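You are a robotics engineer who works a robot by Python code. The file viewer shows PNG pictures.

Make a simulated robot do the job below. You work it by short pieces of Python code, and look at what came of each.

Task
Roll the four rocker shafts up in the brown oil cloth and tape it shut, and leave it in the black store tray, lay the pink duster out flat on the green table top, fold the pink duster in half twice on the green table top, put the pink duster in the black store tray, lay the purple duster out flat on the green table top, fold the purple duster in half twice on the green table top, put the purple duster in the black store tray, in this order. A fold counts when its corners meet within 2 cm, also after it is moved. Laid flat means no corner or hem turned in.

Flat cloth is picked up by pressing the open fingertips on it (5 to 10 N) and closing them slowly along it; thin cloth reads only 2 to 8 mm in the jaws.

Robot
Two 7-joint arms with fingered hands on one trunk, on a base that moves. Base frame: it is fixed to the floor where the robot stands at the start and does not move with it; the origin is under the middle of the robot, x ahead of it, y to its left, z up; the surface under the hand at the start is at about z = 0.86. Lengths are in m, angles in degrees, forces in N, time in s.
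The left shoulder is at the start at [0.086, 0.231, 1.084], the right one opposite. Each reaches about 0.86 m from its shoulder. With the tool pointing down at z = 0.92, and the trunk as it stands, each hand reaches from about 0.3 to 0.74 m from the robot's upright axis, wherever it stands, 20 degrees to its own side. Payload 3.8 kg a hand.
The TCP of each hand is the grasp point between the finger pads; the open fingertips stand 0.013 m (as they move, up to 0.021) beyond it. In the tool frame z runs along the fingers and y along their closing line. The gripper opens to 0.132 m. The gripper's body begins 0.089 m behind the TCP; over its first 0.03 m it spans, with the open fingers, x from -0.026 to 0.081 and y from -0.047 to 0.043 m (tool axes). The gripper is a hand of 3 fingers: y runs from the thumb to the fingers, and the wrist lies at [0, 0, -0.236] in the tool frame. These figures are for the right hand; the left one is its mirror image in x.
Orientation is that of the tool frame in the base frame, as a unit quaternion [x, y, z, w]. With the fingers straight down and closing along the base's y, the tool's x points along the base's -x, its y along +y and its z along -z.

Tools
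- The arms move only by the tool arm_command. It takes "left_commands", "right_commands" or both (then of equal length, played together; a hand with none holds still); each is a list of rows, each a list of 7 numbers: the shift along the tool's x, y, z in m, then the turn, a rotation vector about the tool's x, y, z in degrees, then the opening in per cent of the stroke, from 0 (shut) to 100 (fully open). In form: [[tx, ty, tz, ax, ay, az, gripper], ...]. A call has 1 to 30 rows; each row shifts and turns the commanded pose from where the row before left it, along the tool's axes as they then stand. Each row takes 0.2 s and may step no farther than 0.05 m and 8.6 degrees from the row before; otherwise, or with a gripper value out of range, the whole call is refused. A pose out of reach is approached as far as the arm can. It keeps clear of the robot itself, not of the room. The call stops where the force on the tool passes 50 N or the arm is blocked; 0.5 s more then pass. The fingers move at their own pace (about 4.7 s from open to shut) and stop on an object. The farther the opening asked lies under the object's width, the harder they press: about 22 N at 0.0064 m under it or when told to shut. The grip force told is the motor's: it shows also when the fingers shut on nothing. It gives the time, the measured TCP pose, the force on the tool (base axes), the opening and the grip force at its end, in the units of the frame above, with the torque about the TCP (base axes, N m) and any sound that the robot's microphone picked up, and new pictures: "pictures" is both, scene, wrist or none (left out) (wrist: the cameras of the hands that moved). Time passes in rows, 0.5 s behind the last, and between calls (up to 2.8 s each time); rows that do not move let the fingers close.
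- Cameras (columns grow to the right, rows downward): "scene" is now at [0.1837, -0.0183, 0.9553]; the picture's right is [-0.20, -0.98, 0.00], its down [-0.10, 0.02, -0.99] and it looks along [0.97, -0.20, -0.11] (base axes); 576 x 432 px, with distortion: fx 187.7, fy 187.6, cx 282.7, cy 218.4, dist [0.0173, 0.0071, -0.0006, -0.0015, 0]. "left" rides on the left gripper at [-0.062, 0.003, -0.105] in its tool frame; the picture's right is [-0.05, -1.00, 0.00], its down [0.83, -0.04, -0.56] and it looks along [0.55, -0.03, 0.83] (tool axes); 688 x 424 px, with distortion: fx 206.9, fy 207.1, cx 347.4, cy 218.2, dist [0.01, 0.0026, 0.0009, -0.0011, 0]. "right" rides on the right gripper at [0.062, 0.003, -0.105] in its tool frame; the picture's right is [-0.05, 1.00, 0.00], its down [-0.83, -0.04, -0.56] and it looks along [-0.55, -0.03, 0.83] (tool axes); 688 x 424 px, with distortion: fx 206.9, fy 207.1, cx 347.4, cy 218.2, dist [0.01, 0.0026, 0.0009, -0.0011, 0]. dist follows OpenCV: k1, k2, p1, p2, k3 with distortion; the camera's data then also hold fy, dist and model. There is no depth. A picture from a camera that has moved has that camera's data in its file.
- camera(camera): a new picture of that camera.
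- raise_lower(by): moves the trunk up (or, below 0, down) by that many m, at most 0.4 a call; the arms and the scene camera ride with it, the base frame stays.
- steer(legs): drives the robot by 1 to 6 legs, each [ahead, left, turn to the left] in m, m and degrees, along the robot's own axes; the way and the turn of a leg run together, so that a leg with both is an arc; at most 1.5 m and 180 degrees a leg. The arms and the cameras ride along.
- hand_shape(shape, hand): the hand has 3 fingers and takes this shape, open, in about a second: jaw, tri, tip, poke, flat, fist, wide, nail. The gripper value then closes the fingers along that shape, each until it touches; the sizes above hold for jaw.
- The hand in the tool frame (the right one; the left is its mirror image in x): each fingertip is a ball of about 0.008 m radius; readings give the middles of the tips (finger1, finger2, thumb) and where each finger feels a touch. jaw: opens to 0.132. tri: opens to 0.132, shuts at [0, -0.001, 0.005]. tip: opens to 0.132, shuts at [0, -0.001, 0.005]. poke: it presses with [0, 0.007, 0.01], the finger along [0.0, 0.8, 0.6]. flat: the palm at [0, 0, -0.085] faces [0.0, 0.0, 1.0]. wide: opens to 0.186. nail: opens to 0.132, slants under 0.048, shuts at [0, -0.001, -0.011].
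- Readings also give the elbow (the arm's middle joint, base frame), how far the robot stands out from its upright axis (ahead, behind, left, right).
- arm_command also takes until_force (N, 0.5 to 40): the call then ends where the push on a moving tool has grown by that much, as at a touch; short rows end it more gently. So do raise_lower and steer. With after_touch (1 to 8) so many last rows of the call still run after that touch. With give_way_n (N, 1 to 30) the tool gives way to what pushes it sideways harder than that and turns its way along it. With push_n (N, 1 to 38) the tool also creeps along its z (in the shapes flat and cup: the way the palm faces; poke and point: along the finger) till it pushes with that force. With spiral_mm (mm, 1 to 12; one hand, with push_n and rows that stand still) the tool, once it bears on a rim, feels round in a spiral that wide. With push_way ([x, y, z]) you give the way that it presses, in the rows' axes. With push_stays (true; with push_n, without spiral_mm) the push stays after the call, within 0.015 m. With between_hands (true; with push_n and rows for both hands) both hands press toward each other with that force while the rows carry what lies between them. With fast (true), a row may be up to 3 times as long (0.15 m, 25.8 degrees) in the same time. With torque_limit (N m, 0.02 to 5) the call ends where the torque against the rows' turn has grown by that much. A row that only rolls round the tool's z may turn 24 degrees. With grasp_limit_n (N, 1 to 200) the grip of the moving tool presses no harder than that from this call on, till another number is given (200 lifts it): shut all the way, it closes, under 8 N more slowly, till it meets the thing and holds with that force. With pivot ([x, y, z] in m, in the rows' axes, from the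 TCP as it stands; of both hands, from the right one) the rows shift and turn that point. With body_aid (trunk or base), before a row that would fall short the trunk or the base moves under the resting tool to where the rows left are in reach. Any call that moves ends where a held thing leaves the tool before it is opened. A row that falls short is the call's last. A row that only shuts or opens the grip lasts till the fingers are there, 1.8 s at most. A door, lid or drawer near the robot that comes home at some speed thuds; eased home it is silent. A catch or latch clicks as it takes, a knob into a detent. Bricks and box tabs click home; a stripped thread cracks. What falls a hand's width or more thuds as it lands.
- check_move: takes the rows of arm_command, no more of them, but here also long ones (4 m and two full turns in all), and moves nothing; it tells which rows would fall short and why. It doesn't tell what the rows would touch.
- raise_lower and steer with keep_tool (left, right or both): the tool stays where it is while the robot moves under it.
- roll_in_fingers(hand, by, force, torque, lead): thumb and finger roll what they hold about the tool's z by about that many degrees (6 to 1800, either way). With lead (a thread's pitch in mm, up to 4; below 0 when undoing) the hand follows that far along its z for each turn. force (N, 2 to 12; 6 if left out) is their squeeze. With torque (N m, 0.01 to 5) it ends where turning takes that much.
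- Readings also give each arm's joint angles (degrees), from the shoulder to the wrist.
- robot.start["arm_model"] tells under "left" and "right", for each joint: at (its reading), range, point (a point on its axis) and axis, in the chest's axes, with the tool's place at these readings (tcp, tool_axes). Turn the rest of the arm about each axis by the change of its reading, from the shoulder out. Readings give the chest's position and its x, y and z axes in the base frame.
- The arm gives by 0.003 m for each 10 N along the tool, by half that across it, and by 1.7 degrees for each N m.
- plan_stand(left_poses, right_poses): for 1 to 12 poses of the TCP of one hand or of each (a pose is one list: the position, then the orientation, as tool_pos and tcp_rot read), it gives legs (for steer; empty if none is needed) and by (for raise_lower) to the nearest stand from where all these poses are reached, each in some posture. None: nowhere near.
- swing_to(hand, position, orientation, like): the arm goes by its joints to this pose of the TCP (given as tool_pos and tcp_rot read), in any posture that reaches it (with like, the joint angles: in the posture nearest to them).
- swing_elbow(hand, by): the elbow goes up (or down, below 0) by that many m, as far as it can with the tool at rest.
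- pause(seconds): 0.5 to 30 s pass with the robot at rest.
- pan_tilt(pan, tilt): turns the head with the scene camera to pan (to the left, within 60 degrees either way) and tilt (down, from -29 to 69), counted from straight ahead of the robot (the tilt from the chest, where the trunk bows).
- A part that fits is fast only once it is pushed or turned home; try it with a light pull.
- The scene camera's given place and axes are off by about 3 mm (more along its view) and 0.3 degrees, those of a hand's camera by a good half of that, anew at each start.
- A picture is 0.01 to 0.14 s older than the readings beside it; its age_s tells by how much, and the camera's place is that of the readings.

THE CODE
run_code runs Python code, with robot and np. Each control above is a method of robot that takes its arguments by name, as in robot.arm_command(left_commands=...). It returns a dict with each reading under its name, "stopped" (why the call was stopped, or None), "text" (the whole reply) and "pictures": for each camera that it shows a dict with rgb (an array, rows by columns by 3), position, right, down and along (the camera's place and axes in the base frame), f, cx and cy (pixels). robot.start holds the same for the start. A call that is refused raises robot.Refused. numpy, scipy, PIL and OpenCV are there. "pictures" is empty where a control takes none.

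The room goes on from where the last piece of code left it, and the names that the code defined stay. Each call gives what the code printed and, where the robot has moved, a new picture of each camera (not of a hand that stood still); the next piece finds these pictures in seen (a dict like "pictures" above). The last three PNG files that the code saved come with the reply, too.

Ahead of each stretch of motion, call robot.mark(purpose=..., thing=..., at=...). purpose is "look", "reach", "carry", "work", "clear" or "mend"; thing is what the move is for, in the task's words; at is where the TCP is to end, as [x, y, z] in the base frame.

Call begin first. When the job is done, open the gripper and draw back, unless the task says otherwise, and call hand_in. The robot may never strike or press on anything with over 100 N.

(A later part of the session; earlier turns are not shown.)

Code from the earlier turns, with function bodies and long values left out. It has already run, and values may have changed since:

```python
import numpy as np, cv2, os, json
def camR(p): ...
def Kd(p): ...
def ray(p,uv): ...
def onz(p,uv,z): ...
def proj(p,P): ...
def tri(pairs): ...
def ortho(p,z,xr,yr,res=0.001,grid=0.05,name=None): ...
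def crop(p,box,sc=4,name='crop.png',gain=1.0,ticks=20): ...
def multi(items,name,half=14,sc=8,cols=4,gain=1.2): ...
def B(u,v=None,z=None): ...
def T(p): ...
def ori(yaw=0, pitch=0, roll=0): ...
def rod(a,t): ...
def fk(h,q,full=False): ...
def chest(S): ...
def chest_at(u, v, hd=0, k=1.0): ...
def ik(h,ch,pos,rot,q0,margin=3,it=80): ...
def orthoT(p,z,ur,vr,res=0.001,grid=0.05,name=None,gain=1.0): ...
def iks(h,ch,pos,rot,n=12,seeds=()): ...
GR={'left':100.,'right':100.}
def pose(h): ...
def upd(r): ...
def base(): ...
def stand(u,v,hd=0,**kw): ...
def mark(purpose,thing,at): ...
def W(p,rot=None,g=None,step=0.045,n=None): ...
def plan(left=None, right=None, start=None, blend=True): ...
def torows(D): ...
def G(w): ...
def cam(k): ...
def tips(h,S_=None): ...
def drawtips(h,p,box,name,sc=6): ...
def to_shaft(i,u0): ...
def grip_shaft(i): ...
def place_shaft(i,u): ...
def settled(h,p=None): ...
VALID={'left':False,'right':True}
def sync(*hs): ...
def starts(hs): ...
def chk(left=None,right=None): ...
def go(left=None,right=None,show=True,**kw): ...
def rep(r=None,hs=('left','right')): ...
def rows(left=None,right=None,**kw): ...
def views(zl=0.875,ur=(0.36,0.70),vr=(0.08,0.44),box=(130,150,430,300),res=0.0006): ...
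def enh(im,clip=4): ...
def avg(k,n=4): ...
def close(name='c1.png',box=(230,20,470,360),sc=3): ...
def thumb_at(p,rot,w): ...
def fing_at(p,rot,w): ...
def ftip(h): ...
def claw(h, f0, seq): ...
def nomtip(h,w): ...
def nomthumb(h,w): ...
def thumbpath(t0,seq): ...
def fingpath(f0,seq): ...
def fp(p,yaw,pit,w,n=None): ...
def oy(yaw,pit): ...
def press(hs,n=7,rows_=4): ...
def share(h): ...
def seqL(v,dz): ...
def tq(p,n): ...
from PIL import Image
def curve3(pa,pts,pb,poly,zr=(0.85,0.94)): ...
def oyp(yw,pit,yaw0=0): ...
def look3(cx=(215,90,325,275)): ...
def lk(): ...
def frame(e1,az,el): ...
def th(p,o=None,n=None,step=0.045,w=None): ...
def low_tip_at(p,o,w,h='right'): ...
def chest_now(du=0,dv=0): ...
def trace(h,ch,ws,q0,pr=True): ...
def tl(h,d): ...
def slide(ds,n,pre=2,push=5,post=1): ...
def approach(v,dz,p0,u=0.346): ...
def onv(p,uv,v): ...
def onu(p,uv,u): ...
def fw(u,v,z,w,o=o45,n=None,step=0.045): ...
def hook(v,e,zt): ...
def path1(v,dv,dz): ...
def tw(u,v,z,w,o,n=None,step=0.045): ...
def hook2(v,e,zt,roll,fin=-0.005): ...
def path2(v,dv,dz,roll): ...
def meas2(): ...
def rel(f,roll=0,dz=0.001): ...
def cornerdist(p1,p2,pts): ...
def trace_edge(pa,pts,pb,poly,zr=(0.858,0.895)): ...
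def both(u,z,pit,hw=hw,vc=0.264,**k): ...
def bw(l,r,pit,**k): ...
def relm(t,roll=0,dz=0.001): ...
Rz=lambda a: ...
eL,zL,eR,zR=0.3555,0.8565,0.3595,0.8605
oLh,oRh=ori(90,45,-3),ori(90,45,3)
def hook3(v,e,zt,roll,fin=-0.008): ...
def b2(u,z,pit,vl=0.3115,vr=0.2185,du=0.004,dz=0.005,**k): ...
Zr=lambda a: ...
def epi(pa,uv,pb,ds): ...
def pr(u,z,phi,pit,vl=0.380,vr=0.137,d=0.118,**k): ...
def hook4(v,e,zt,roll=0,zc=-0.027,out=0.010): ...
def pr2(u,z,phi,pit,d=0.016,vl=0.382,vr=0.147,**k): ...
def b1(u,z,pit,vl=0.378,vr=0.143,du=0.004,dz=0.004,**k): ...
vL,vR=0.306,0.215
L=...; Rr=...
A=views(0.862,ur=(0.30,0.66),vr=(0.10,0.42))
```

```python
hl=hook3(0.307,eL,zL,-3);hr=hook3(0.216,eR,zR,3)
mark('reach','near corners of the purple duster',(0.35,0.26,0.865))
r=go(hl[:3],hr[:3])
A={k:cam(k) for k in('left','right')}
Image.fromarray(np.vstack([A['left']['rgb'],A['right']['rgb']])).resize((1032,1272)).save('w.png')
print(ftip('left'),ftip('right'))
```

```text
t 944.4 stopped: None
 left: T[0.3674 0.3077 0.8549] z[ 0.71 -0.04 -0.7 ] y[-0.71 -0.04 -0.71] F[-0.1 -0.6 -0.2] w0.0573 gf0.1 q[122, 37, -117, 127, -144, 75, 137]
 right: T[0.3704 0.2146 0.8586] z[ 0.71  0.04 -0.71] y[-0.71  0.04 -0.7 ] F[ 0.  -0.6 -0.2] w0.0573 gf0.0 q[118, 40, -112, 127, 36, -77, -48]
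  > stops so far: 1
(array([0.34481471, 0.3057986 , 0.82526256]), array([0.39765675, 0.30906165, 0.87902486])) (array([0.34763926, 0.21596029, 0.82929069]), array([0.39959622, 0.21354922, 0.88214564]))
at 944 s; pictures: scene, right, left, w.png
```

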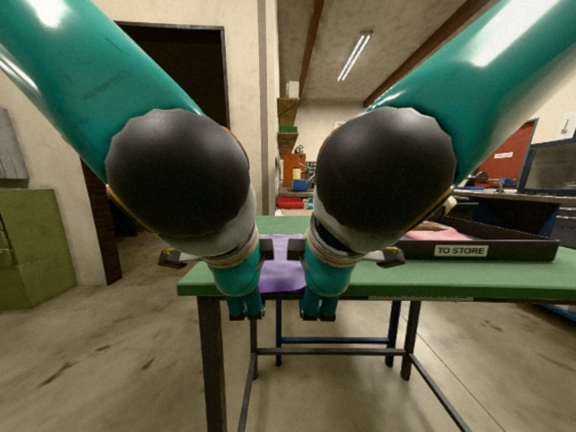

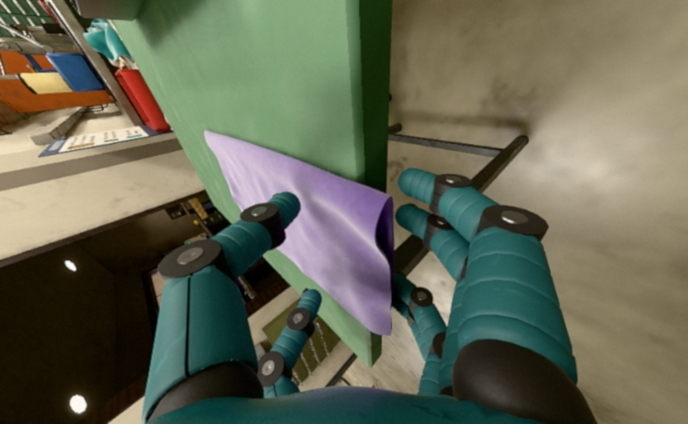

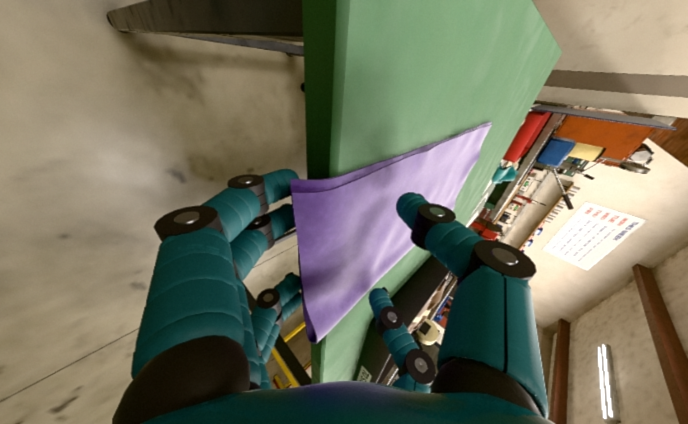

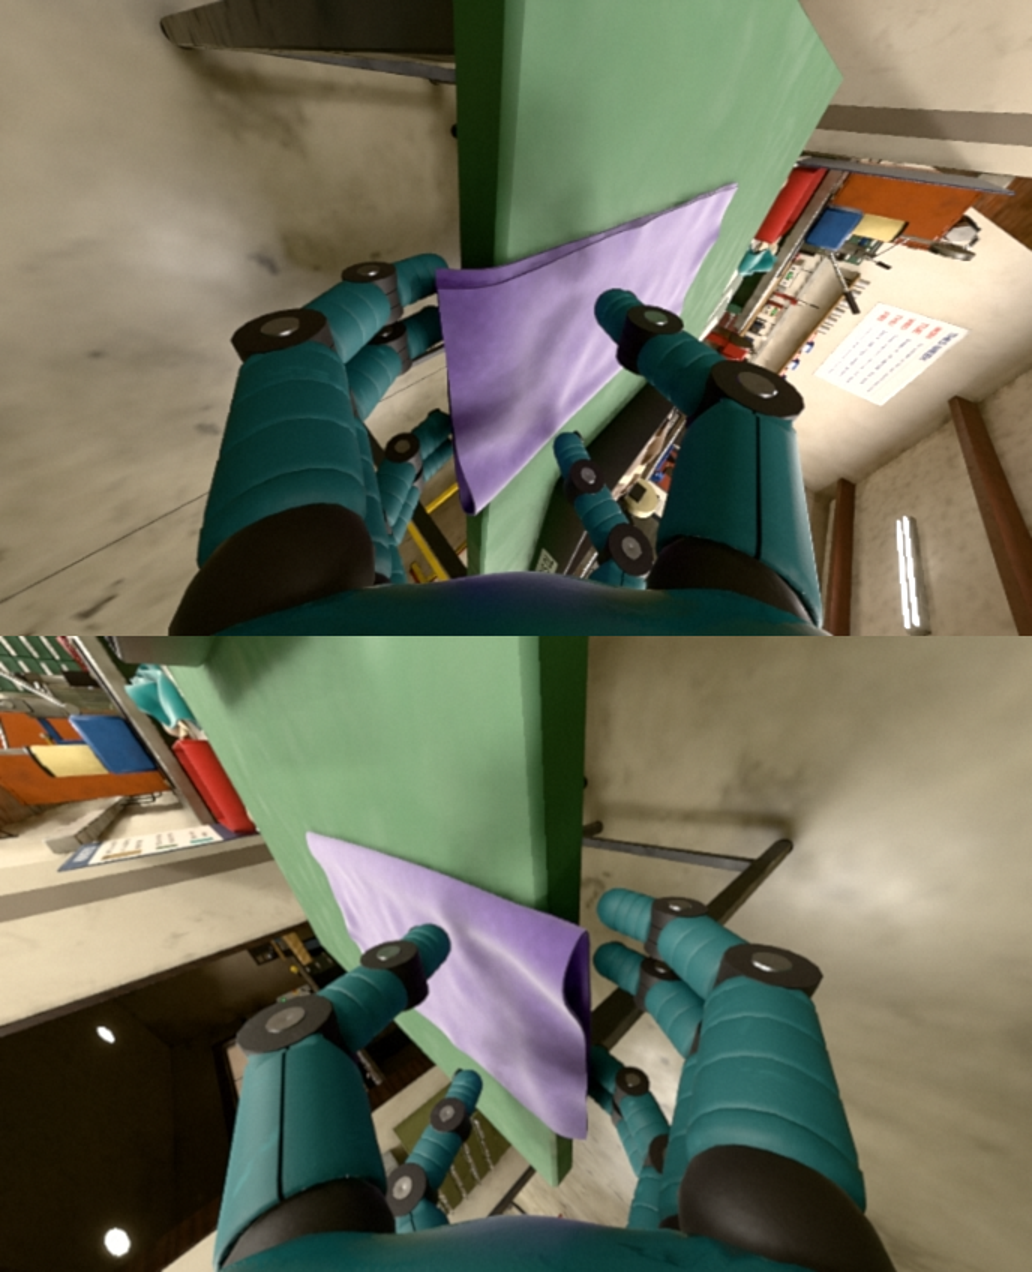

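```python
hr=hook3(0.216,eR+0.0012,zR,3)
r=go(hl[3:],hr[3:])
A={k:cam(k) for k in('left','right')}
a=Image.fromarray(A['left']['rgb']).crop((230,100,510,350)).resize((840,750),Image.LANCZOS)
b=Image.fromarray(A['right']['rgb']).crop((180,100,460,350)).resize((840,750),Image.LANCZOS)
Image.fromarray(np.hstack([np.array(a),np.array(b)])).save('w.png')
print(ftip('left'),ftip('right'))
```

```text
t 948.3 stopped: None
 left: T[0.3525 0.3065 0.8765] z[ 0.71 -0.04 -0.7 ] y[-0.71 -0.04 -0.71] F[ 0.3 -1.5 -0.3] w0.0 gf22.4 q[125, 38, -116, 131, -141, 76, 138]
 right: T[0.3566 0.2159 0.8796] z[ 0.71  0.04 -0.71] y[-0.71  0.03 -0.71] F[ 0.4 -0.  -0.2] w0.007 gf22.4 q[121, 41, -111, 130, 39, -79, -48]
  > stops so far: 1
(array([0.3520164 , 0.30664853, 0.86703523]), array([0.36016609, 0.3062192 , 0.87617147])) (array([0.35293262, 0.21632828, 0.87244035]), array([0.36154075, 0.21626132, 0.88300732]))
at 948 s; pictures: scene, right, left, w.png
```

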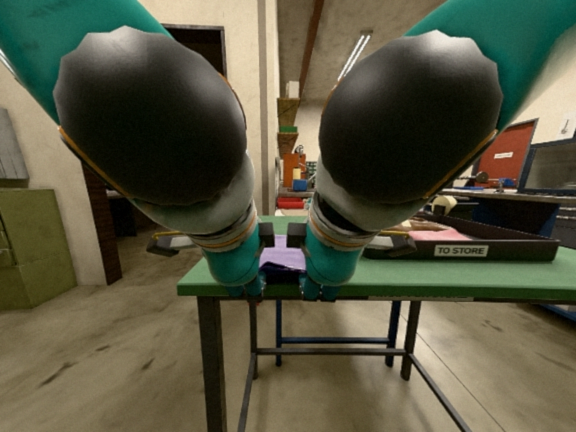

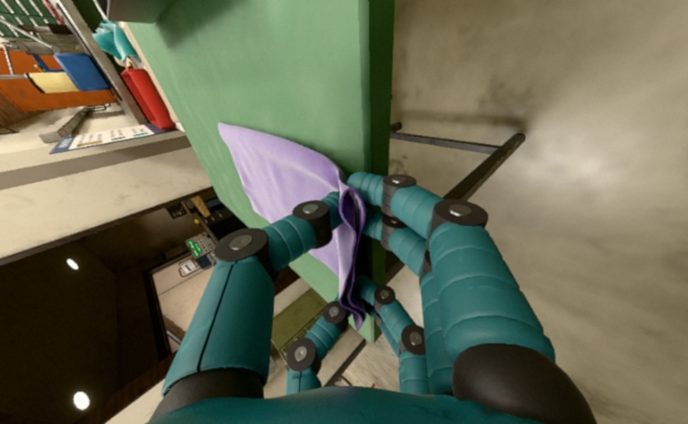

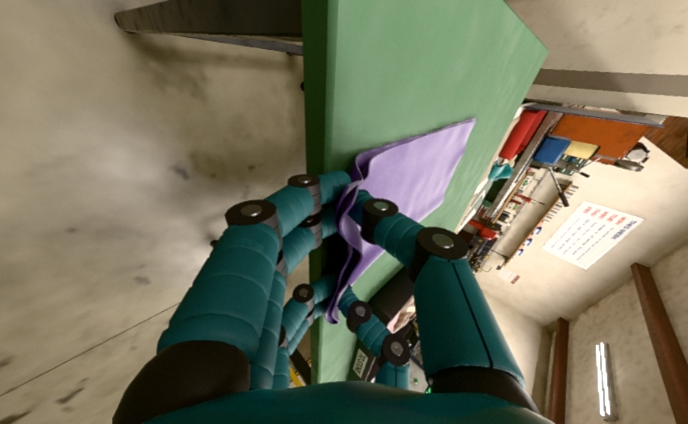

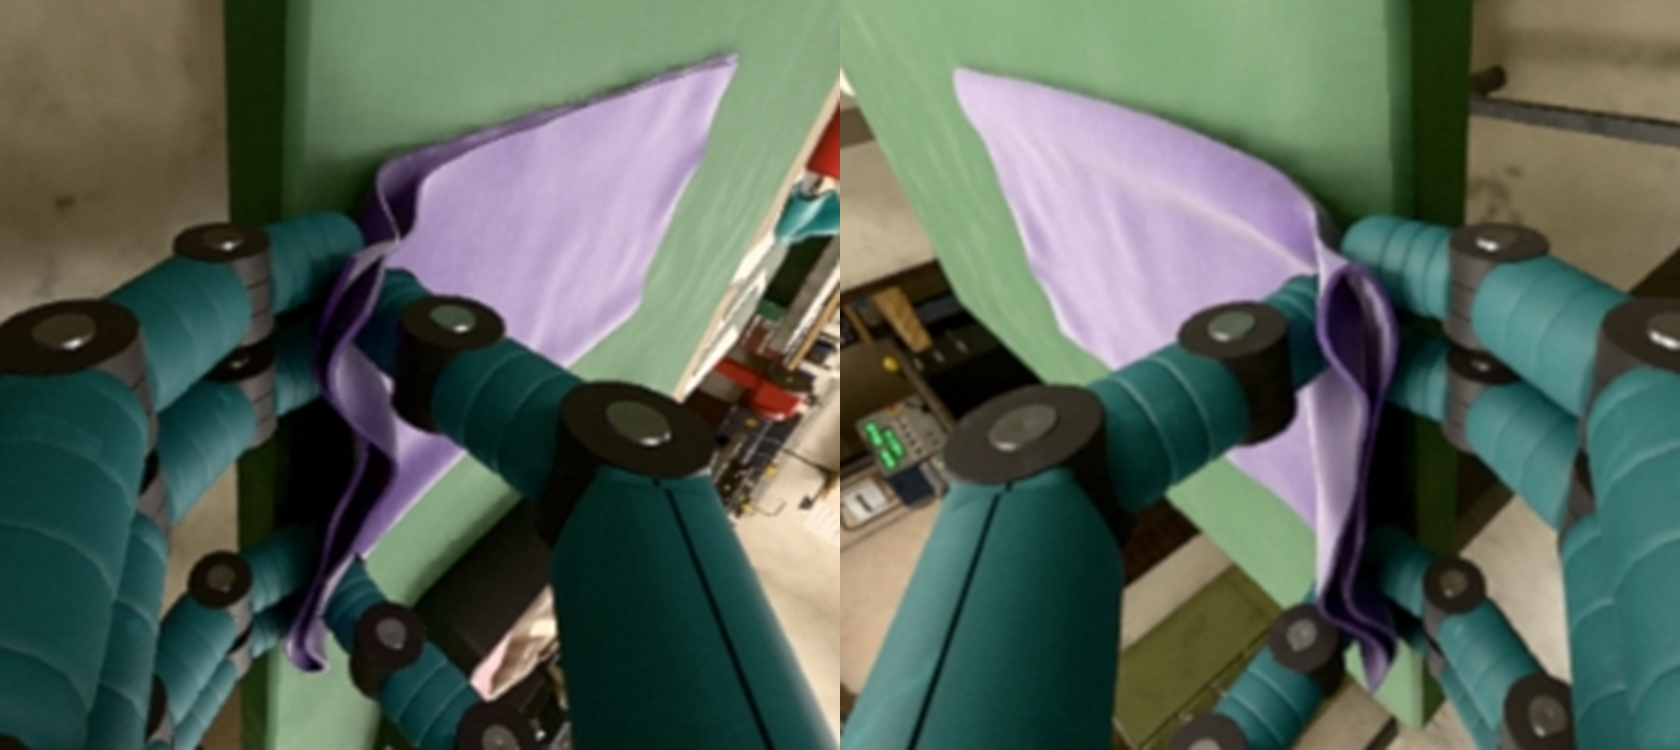

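```python
mark('work','fold the purple duster a second time',(0.575,0.265,0.888))
P=[b2(0.368,0.912,34,vl=0.307,vr=0.216),b2(0.395,0.948,12,vl=0.3075,vr=0.2165)]
L=[p[0] for p in P];Rr=[p[1] for p in P]
if chk(L,Rr): r=go(L,Rr)
A=views(0.862,ur=(0.32,0.68),vr=(0.10,0.42))
```

```text
5 ['every row is in reach']
t 949.9 stopped: None
 left: T[0.3905 0.3065 0.9443] z[ 0.21 -0.05 -0.98] y[-0.98 -0.01 -0.21] F[-0.1 -2.1 -0.6] w0.0 gf22.3 q[132, 48, -106, 104, -79, 60, 78]
 right: T[0.3939 0.2179 0.9486] z[ 0.21  0.05 -0.98] y[-0.98  0.01 -0.21] F[ 0.1  0.9 -0.2] w0.007 gf21.8 q[128, 49, -101, 103, 99, -64, -102]
  > stops so far: 1
at 950 s; pictures: scene, right, left, o.png, c3.png
```

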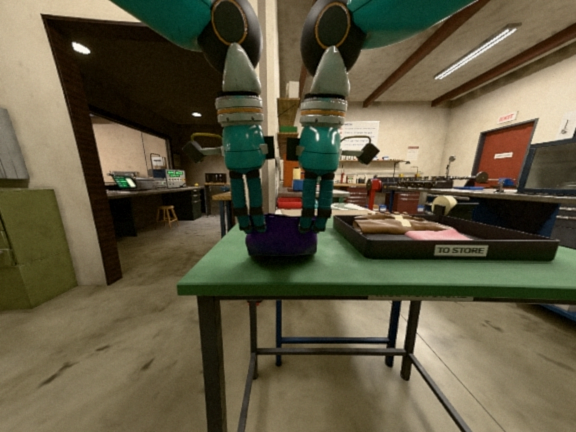

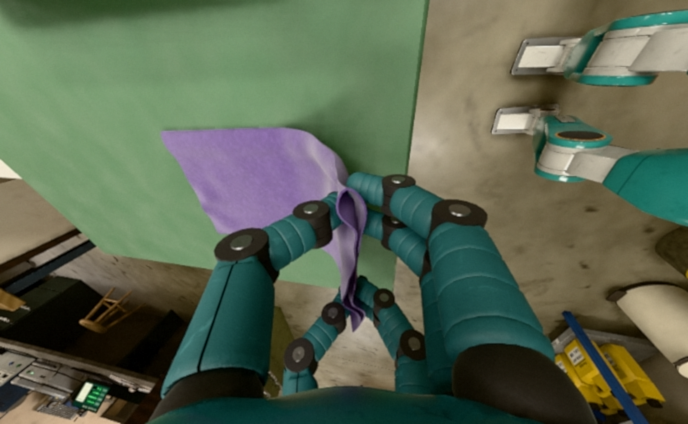

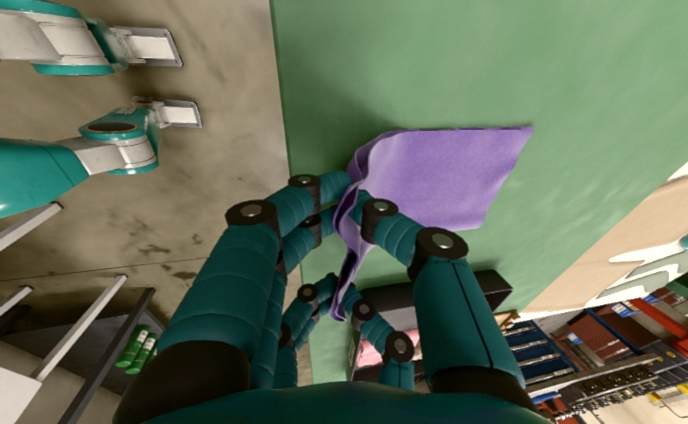

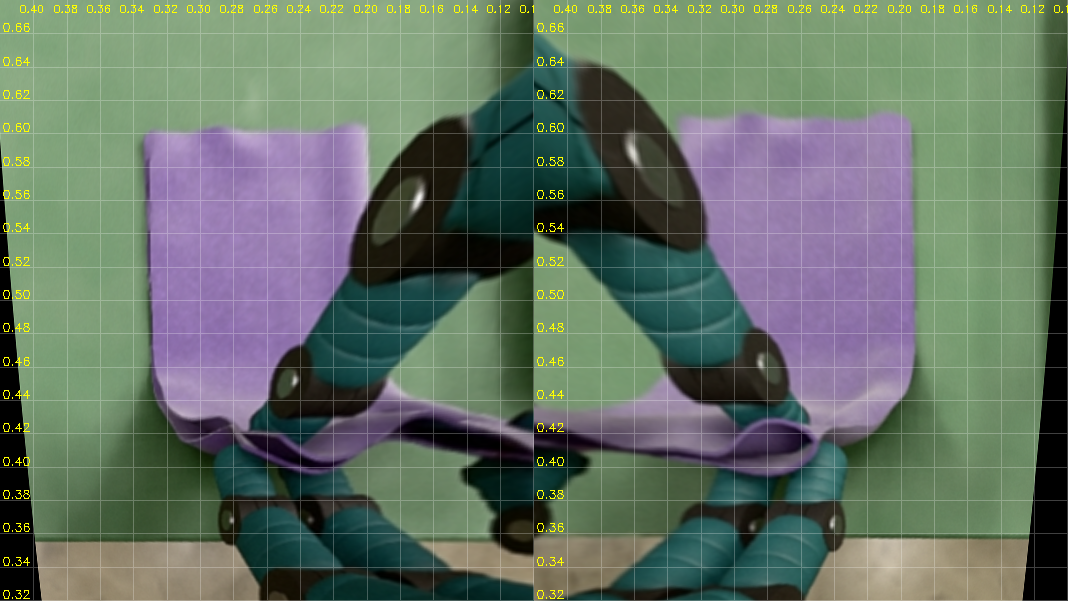

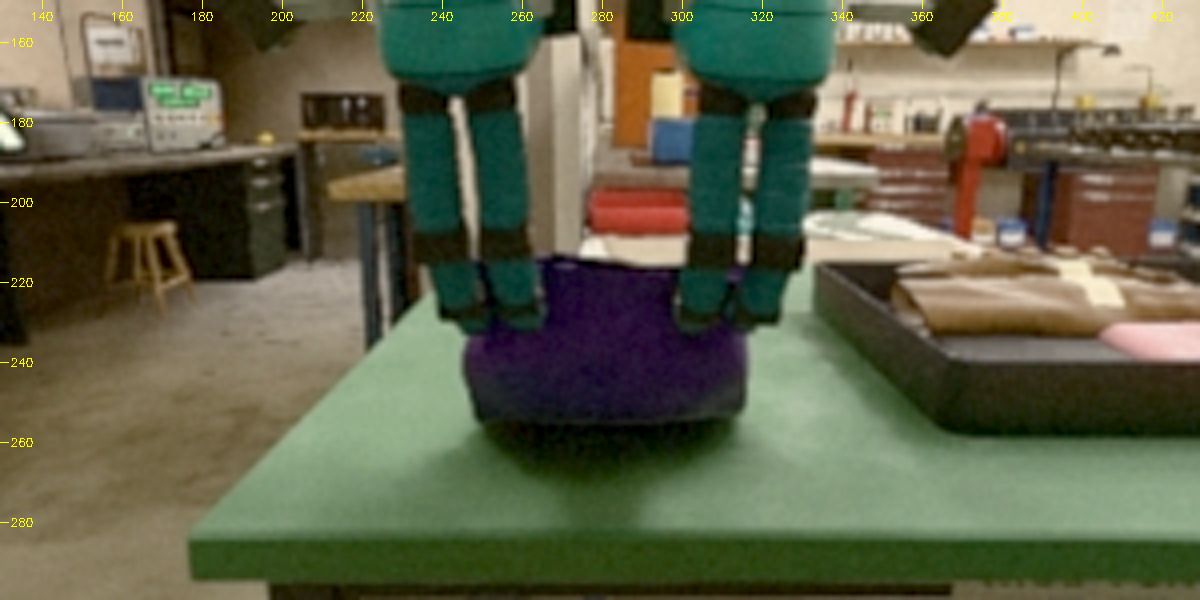

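```python
r=stand(-0.015,0.264)
VALID['left']=VALID['right']=False
print(r['stopped'],pose('left')[0],pose('right')[0])
sync()
A=views(0.862,ur=(0.36,0.72),vr=(0.10,0.42))
```

```text
base (array([-0.0175,  0.2662]), np.float64(-0.2))
None [0.49288838 0.30914524 0.9429    ] [0.49624841 0.22009693 0.9472    ]
at 951 s; pictures: scene, right, left, o.png, c3.png
```

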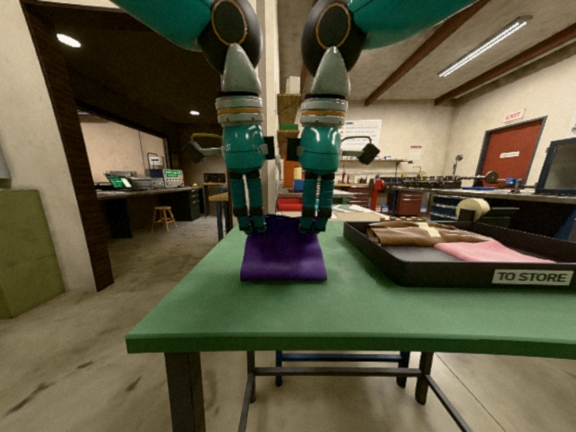

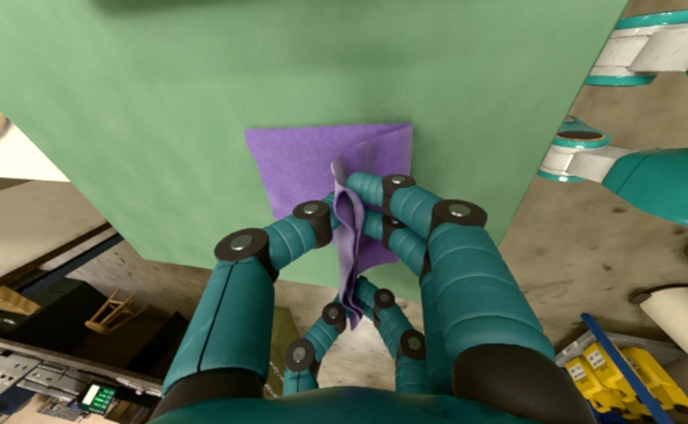

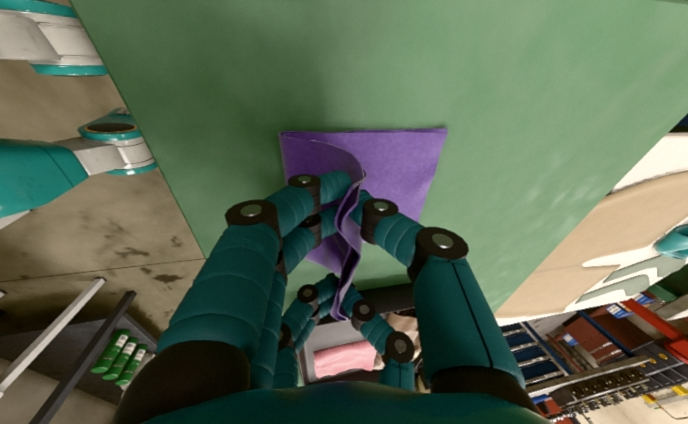

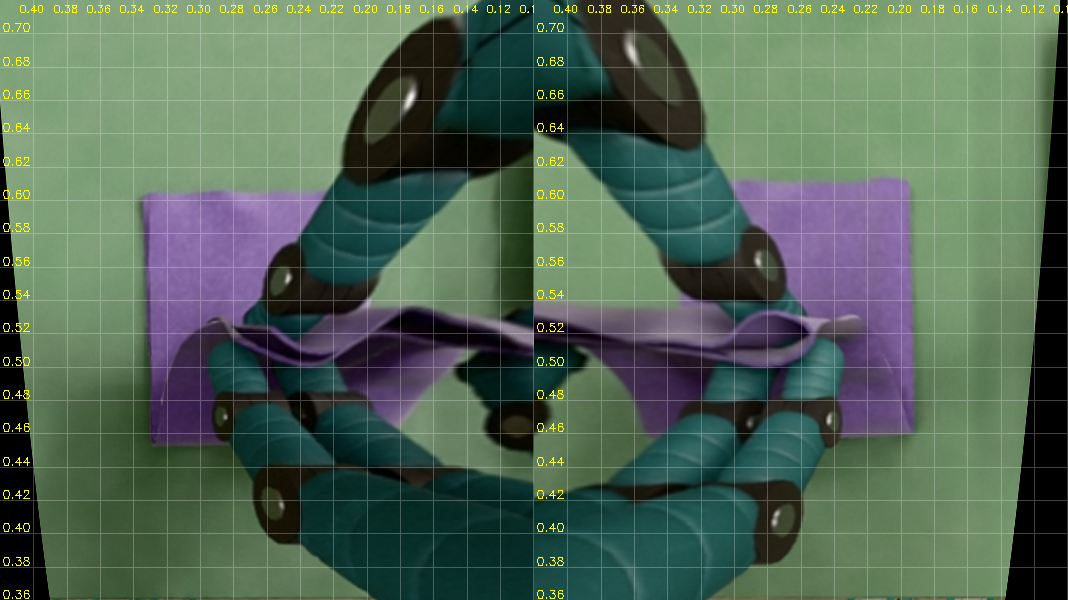

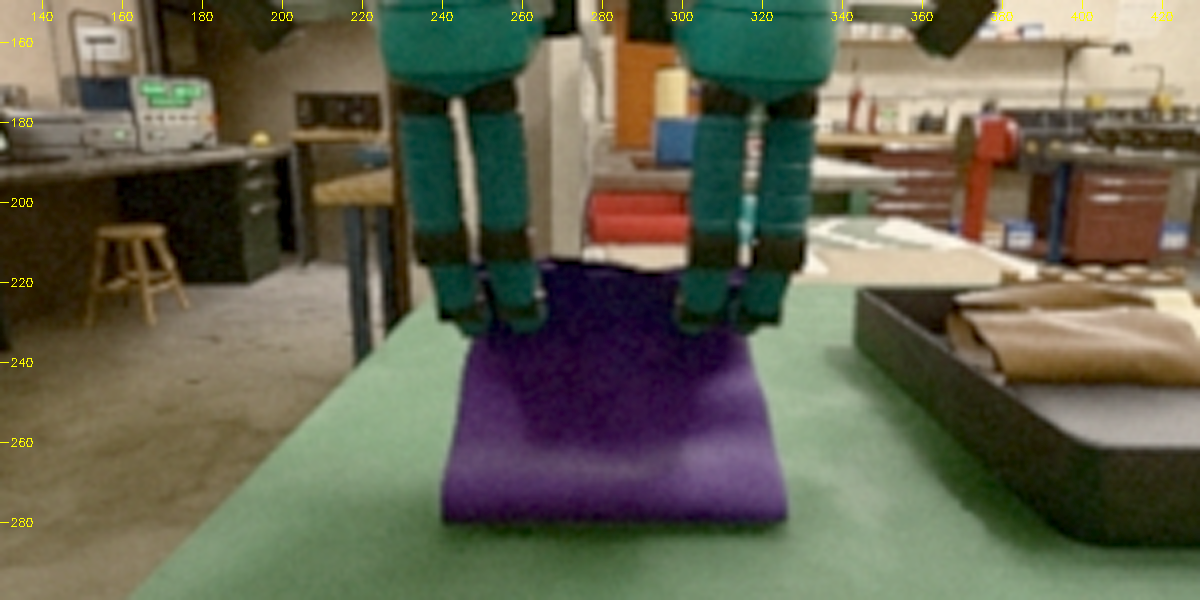

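```python
kw=dict(vl=0.3105,vr=0.2200,du=0.006)
P=[b2(0.528,0.935,-3,**kw),b2(0.555,0.908,-12,**kw)]
L=[p[0] for p in P];Rr=[p[1] for p in P]
if chk(L,Rr): r=go(L,Rr)
A=views(0.862,ur=(0.40,0.70),vr=(0.12,0.40),res=0.0004)
a=Image.fromarray(A['left']['rgb']).crop((200,70,480,320)).resize((840,750),Image.LANCZOS)
b=Image.fromarray(A['right']['rgb']).crop((210,70,490,320)).resize((840,750),Image.LANCZOS)
Image.fromarray(np.hstack([np.array(a),np.array(b)])).save('w.png')
```

```text
4 ['every row is in reach']
t 952.7 stopped: None
 left: T[0.5479 0.3088 0.9039] z[-0.21 -0.05 -0.98] y[-0.98  0.01  0.21] F[ 0.4 -3.7  0.2] w0.0 gf21.5 q[118, 32, -100, 57, -56, 83, 43]
 right: T[0.5539 0.221  0.9092] z[-0.21  0.05 -0.98] y[-0.98 -0.01  0.21] F[-0.1  2.6  0. ] w0.007 gf21.9 q[116, 31, -95, 54, 120, -87, -137]
  > stops so far: 1
at 953 s; pictures: scene, right, left, o.png, c3.png, w.png
```

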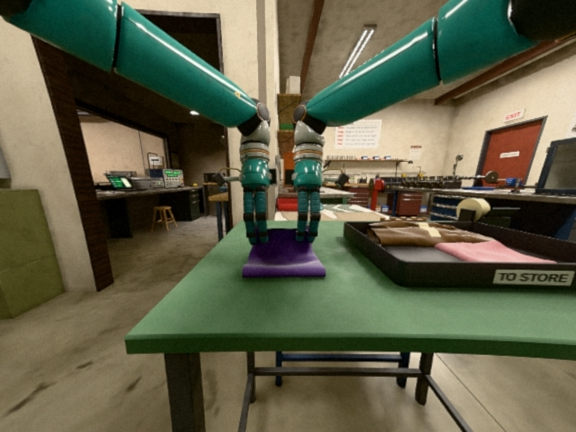

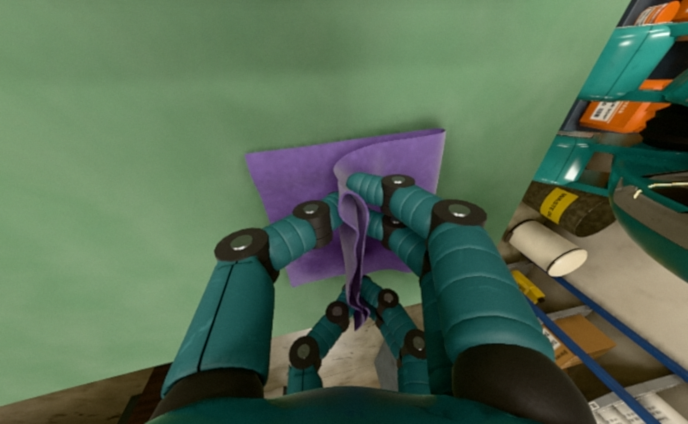

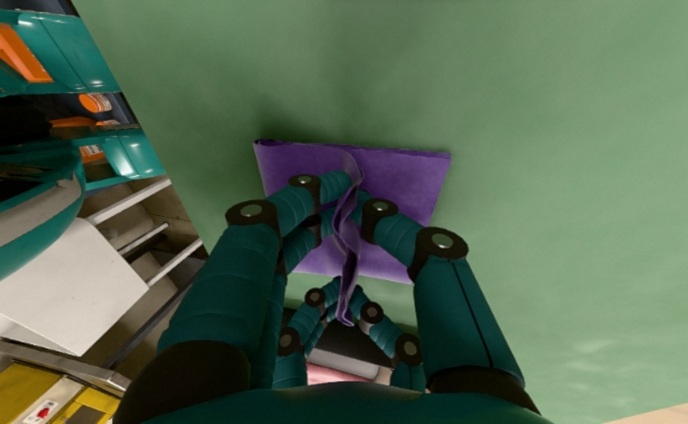

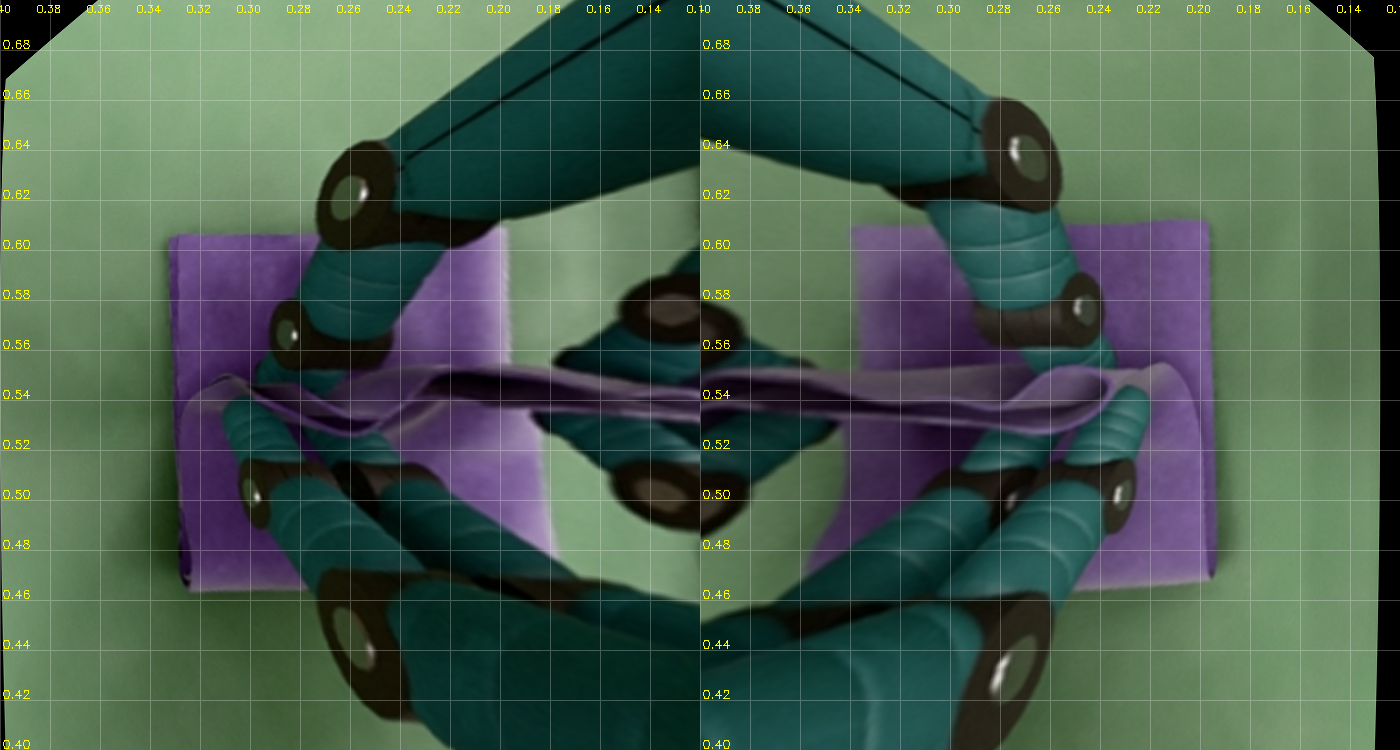

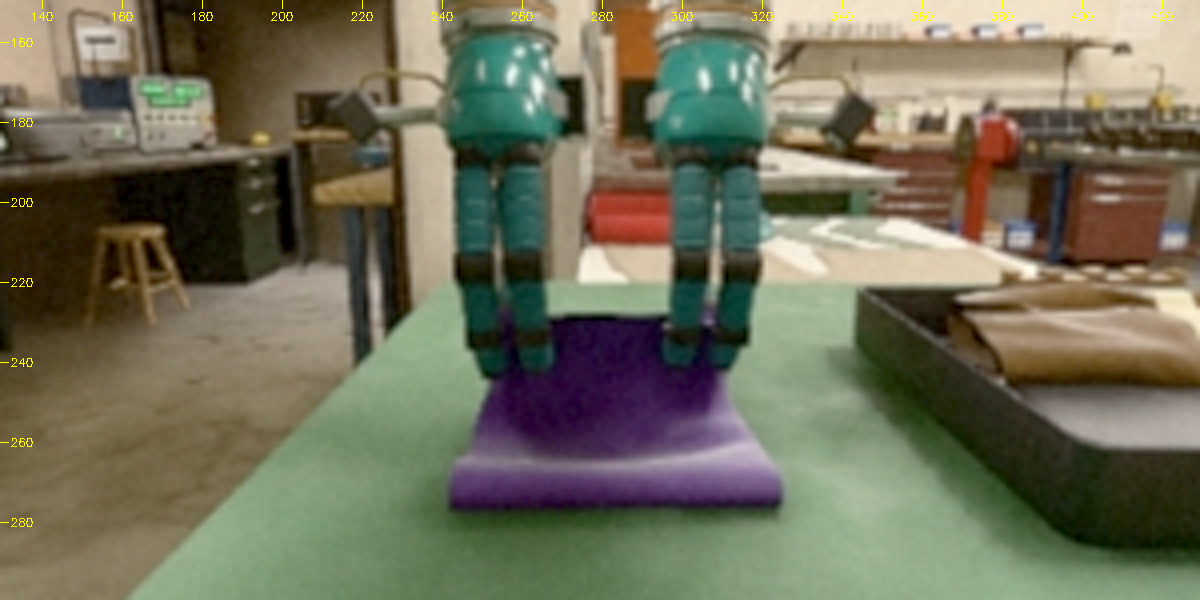

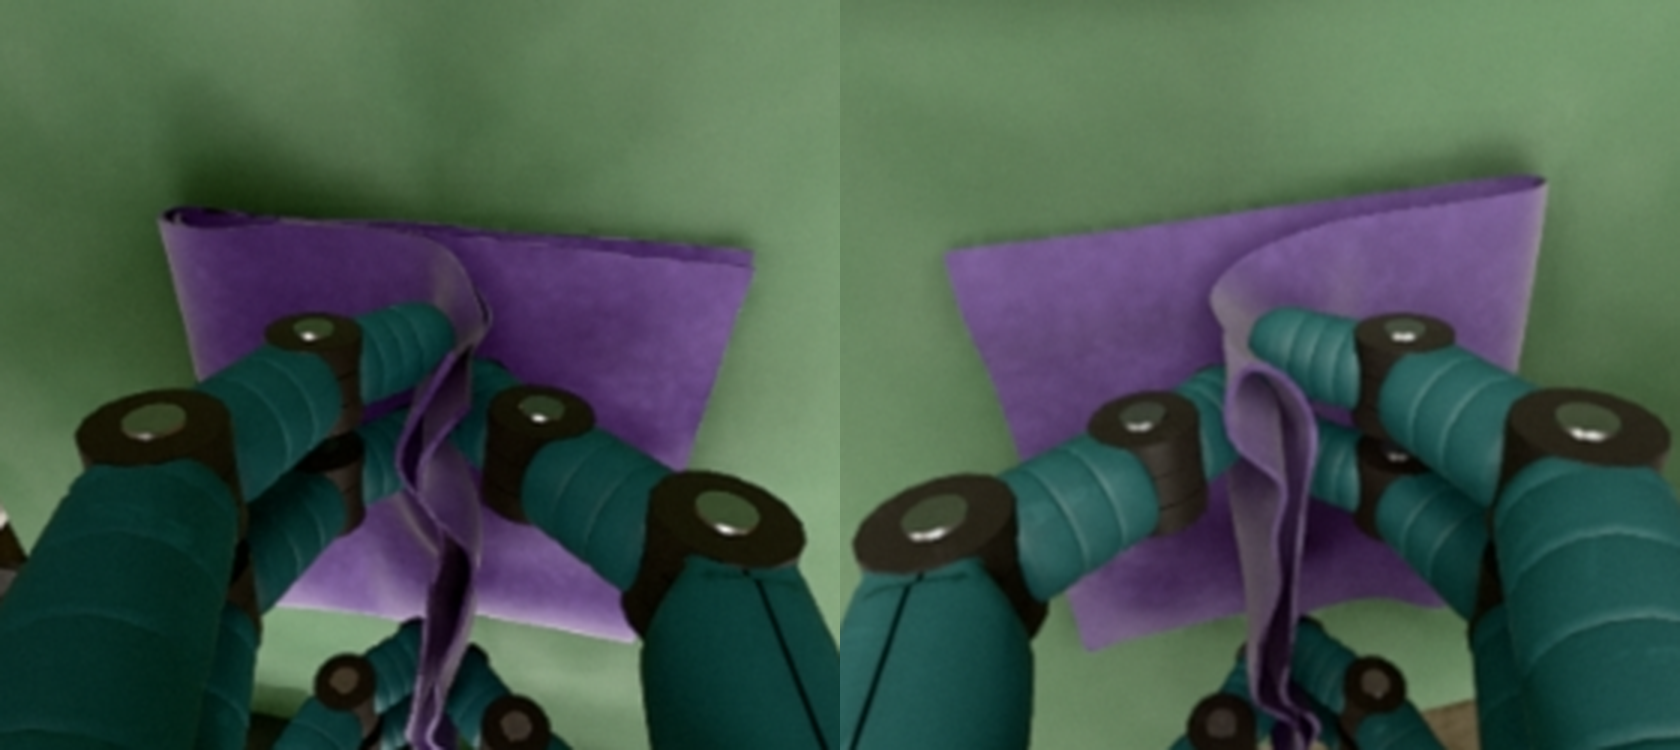

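```python
kw=dict(vl=0.3105,vr=0.2225,du=0.006)
P=[b2(0.583,0.888,-14,n=4,**kw)]
L=[p[0] for p in P];Rr=[p[1] for p in P]
if chk(L,Rr): r=go(L,Rr)
A=views(0.862,ur=(0.40,0.70),vr=(0.12,0.40),res=0.0004)
a=Image.fromarray(A['left']['rgb']).crop((200,70,480,320)).resize((840,750),Image.LANCZOS)
b=Image.fromarray(A['right']['rgb']).crop((210,70,490,320)).resize((840,750),Image.LANCZOS)
Image.fromarray(np.hstack([np.array(a),np.array(b)])).save('w.png')
print(ftip('left'),ftip('right'))
```

```text
4 ['every row is in reach']
t 954.0 stopped: None
 left: T[0.576  0.3099 0.8841] z[-0.24 -0.05 -0.97] y[-0.97  0.01  0.24] F[ 0.2 -2.9  0.2] w0.0 gf22.0 q[114, 23, -100, 36, -56, 89, 33]
 right: T[0.5816 0.2229 0.8885] z[-0.24  0.05 -0.97] y[-0.97 -0.01  0.24] F[-0.1  2.1 -0.3] w0.007 gf22.0 q[112, 20, -94, 30, 119, -93, -149]
  > stops so far: 1
(array([0.56768883, 0.30982082, 0.87958618]), array([0.57964268, 0.30937671, 0.8773255 ])) (array([0.57299772, 0.22363345, 0.88720417]), array([0.58708722, 0.22355499, 0.8860231 ]))
at 954 s; pictures: scene, right, left, o.png, c3.png, w.png
```

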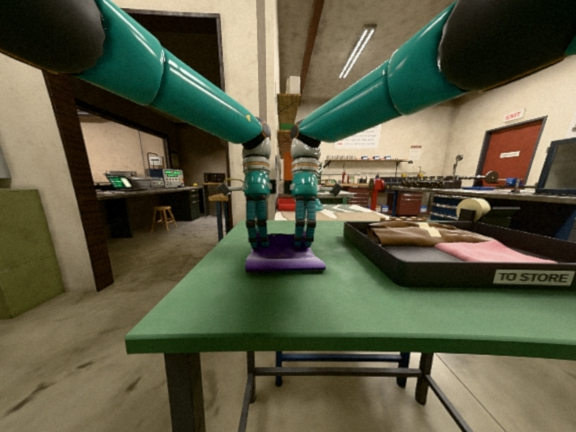

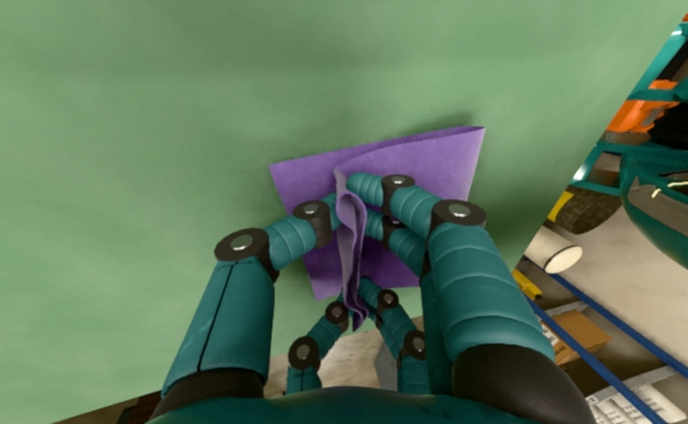

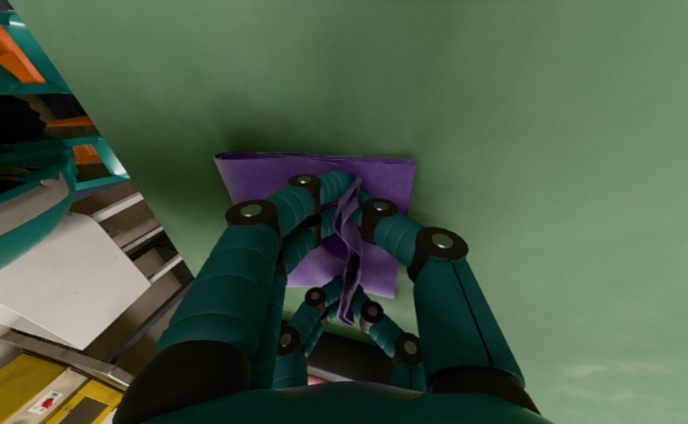

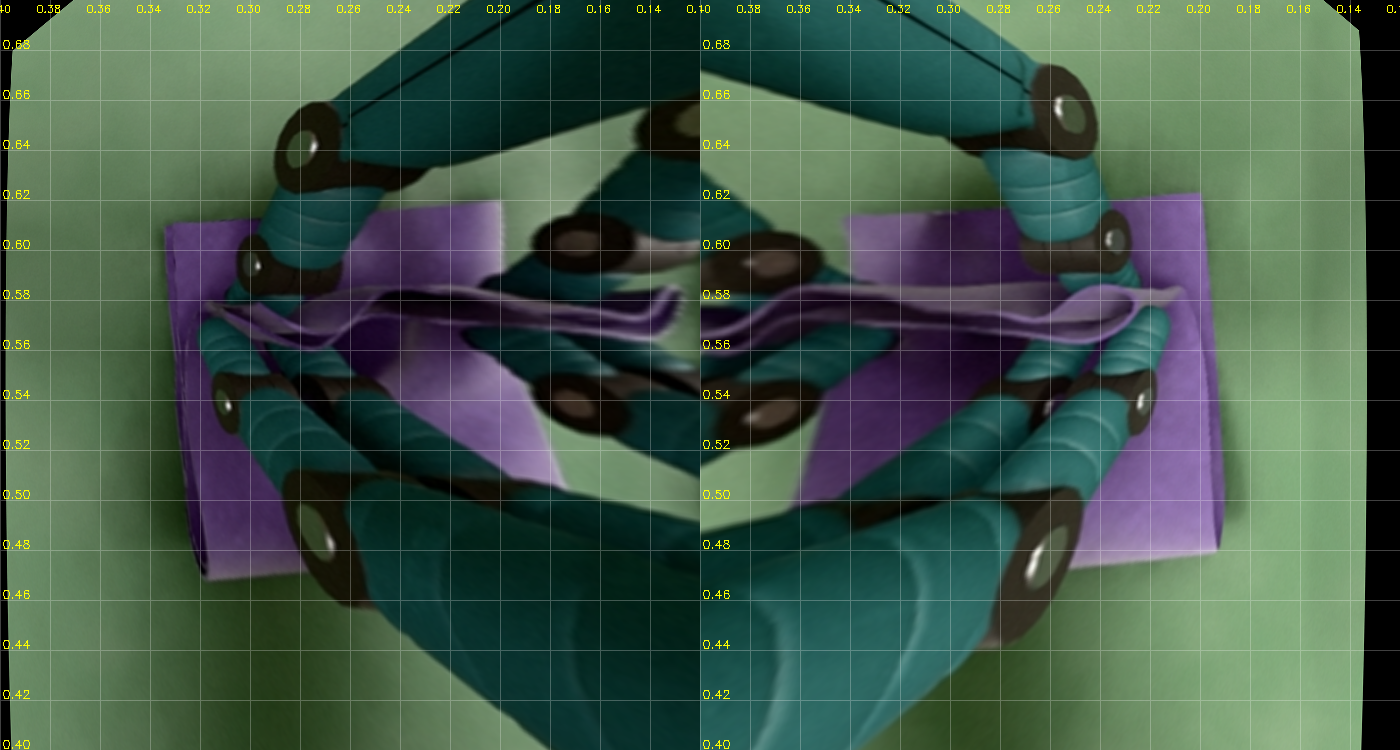

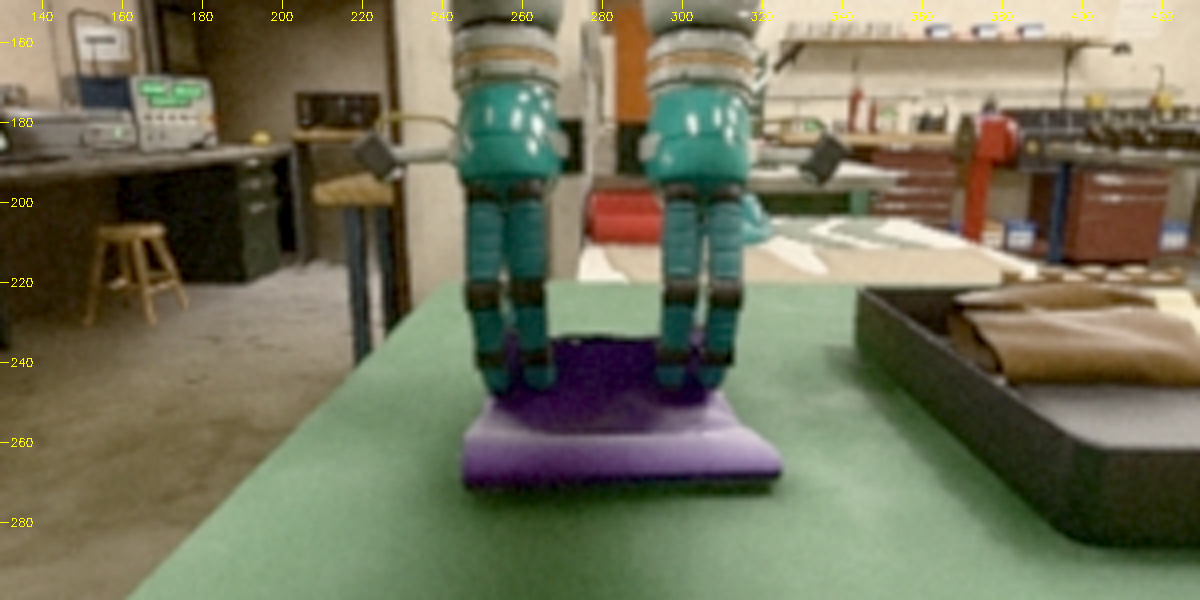

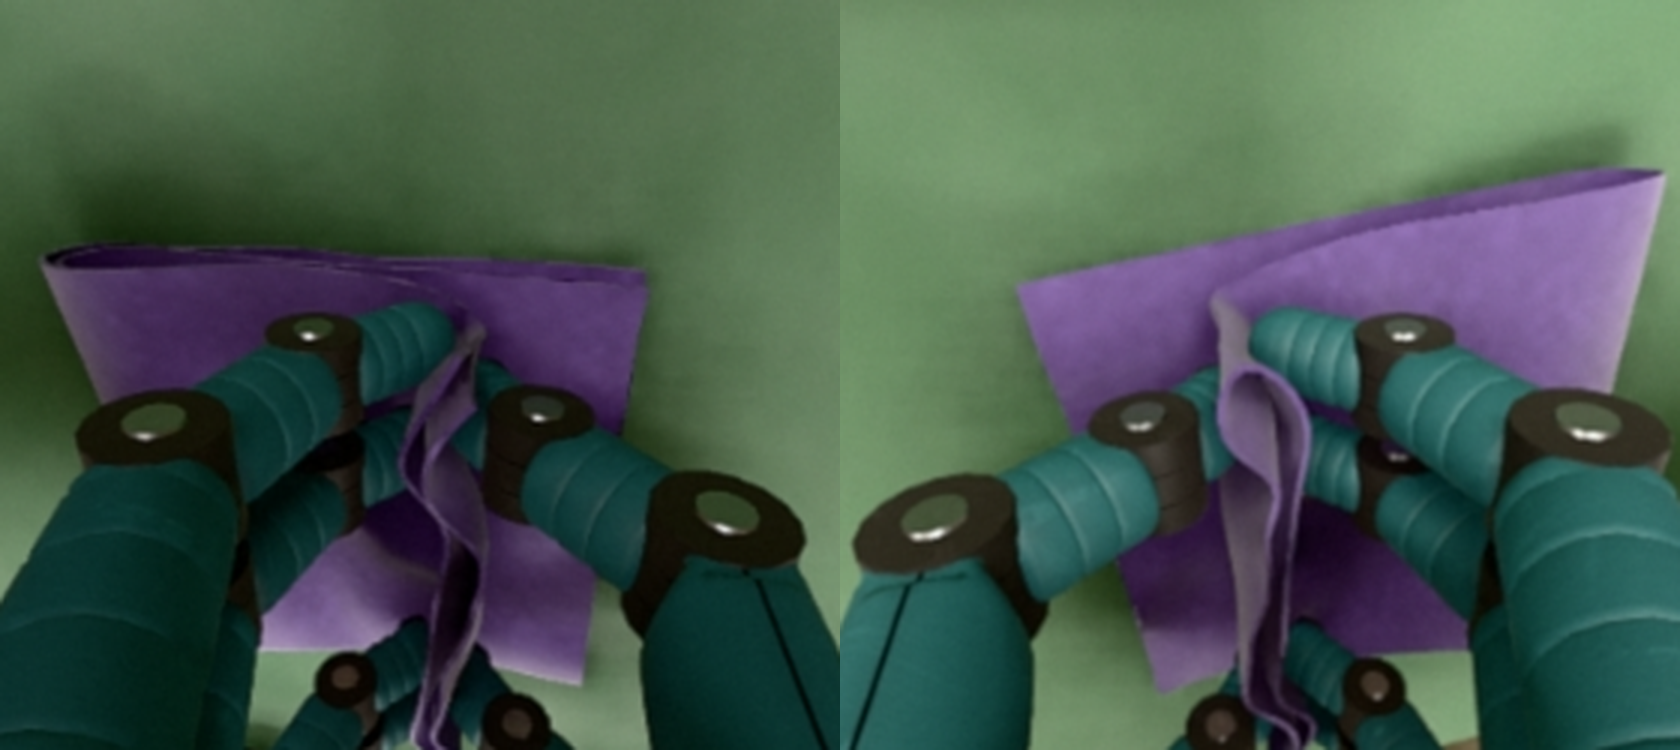

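```python
Al=avg('left',4);Ar=avg('right',4);As=avg('scene',6)
crop(Al,(200,130,440,340),5,'c1.png',1.8,10);crop(Ar,(255,110,495,340),5,'c2.png',1.5,10);crop(As,(235,215,335,285),12,'c3.png',1.6,5)
```

```text
at 954 s; pictures: c1.png, c2.png, c3.png
```

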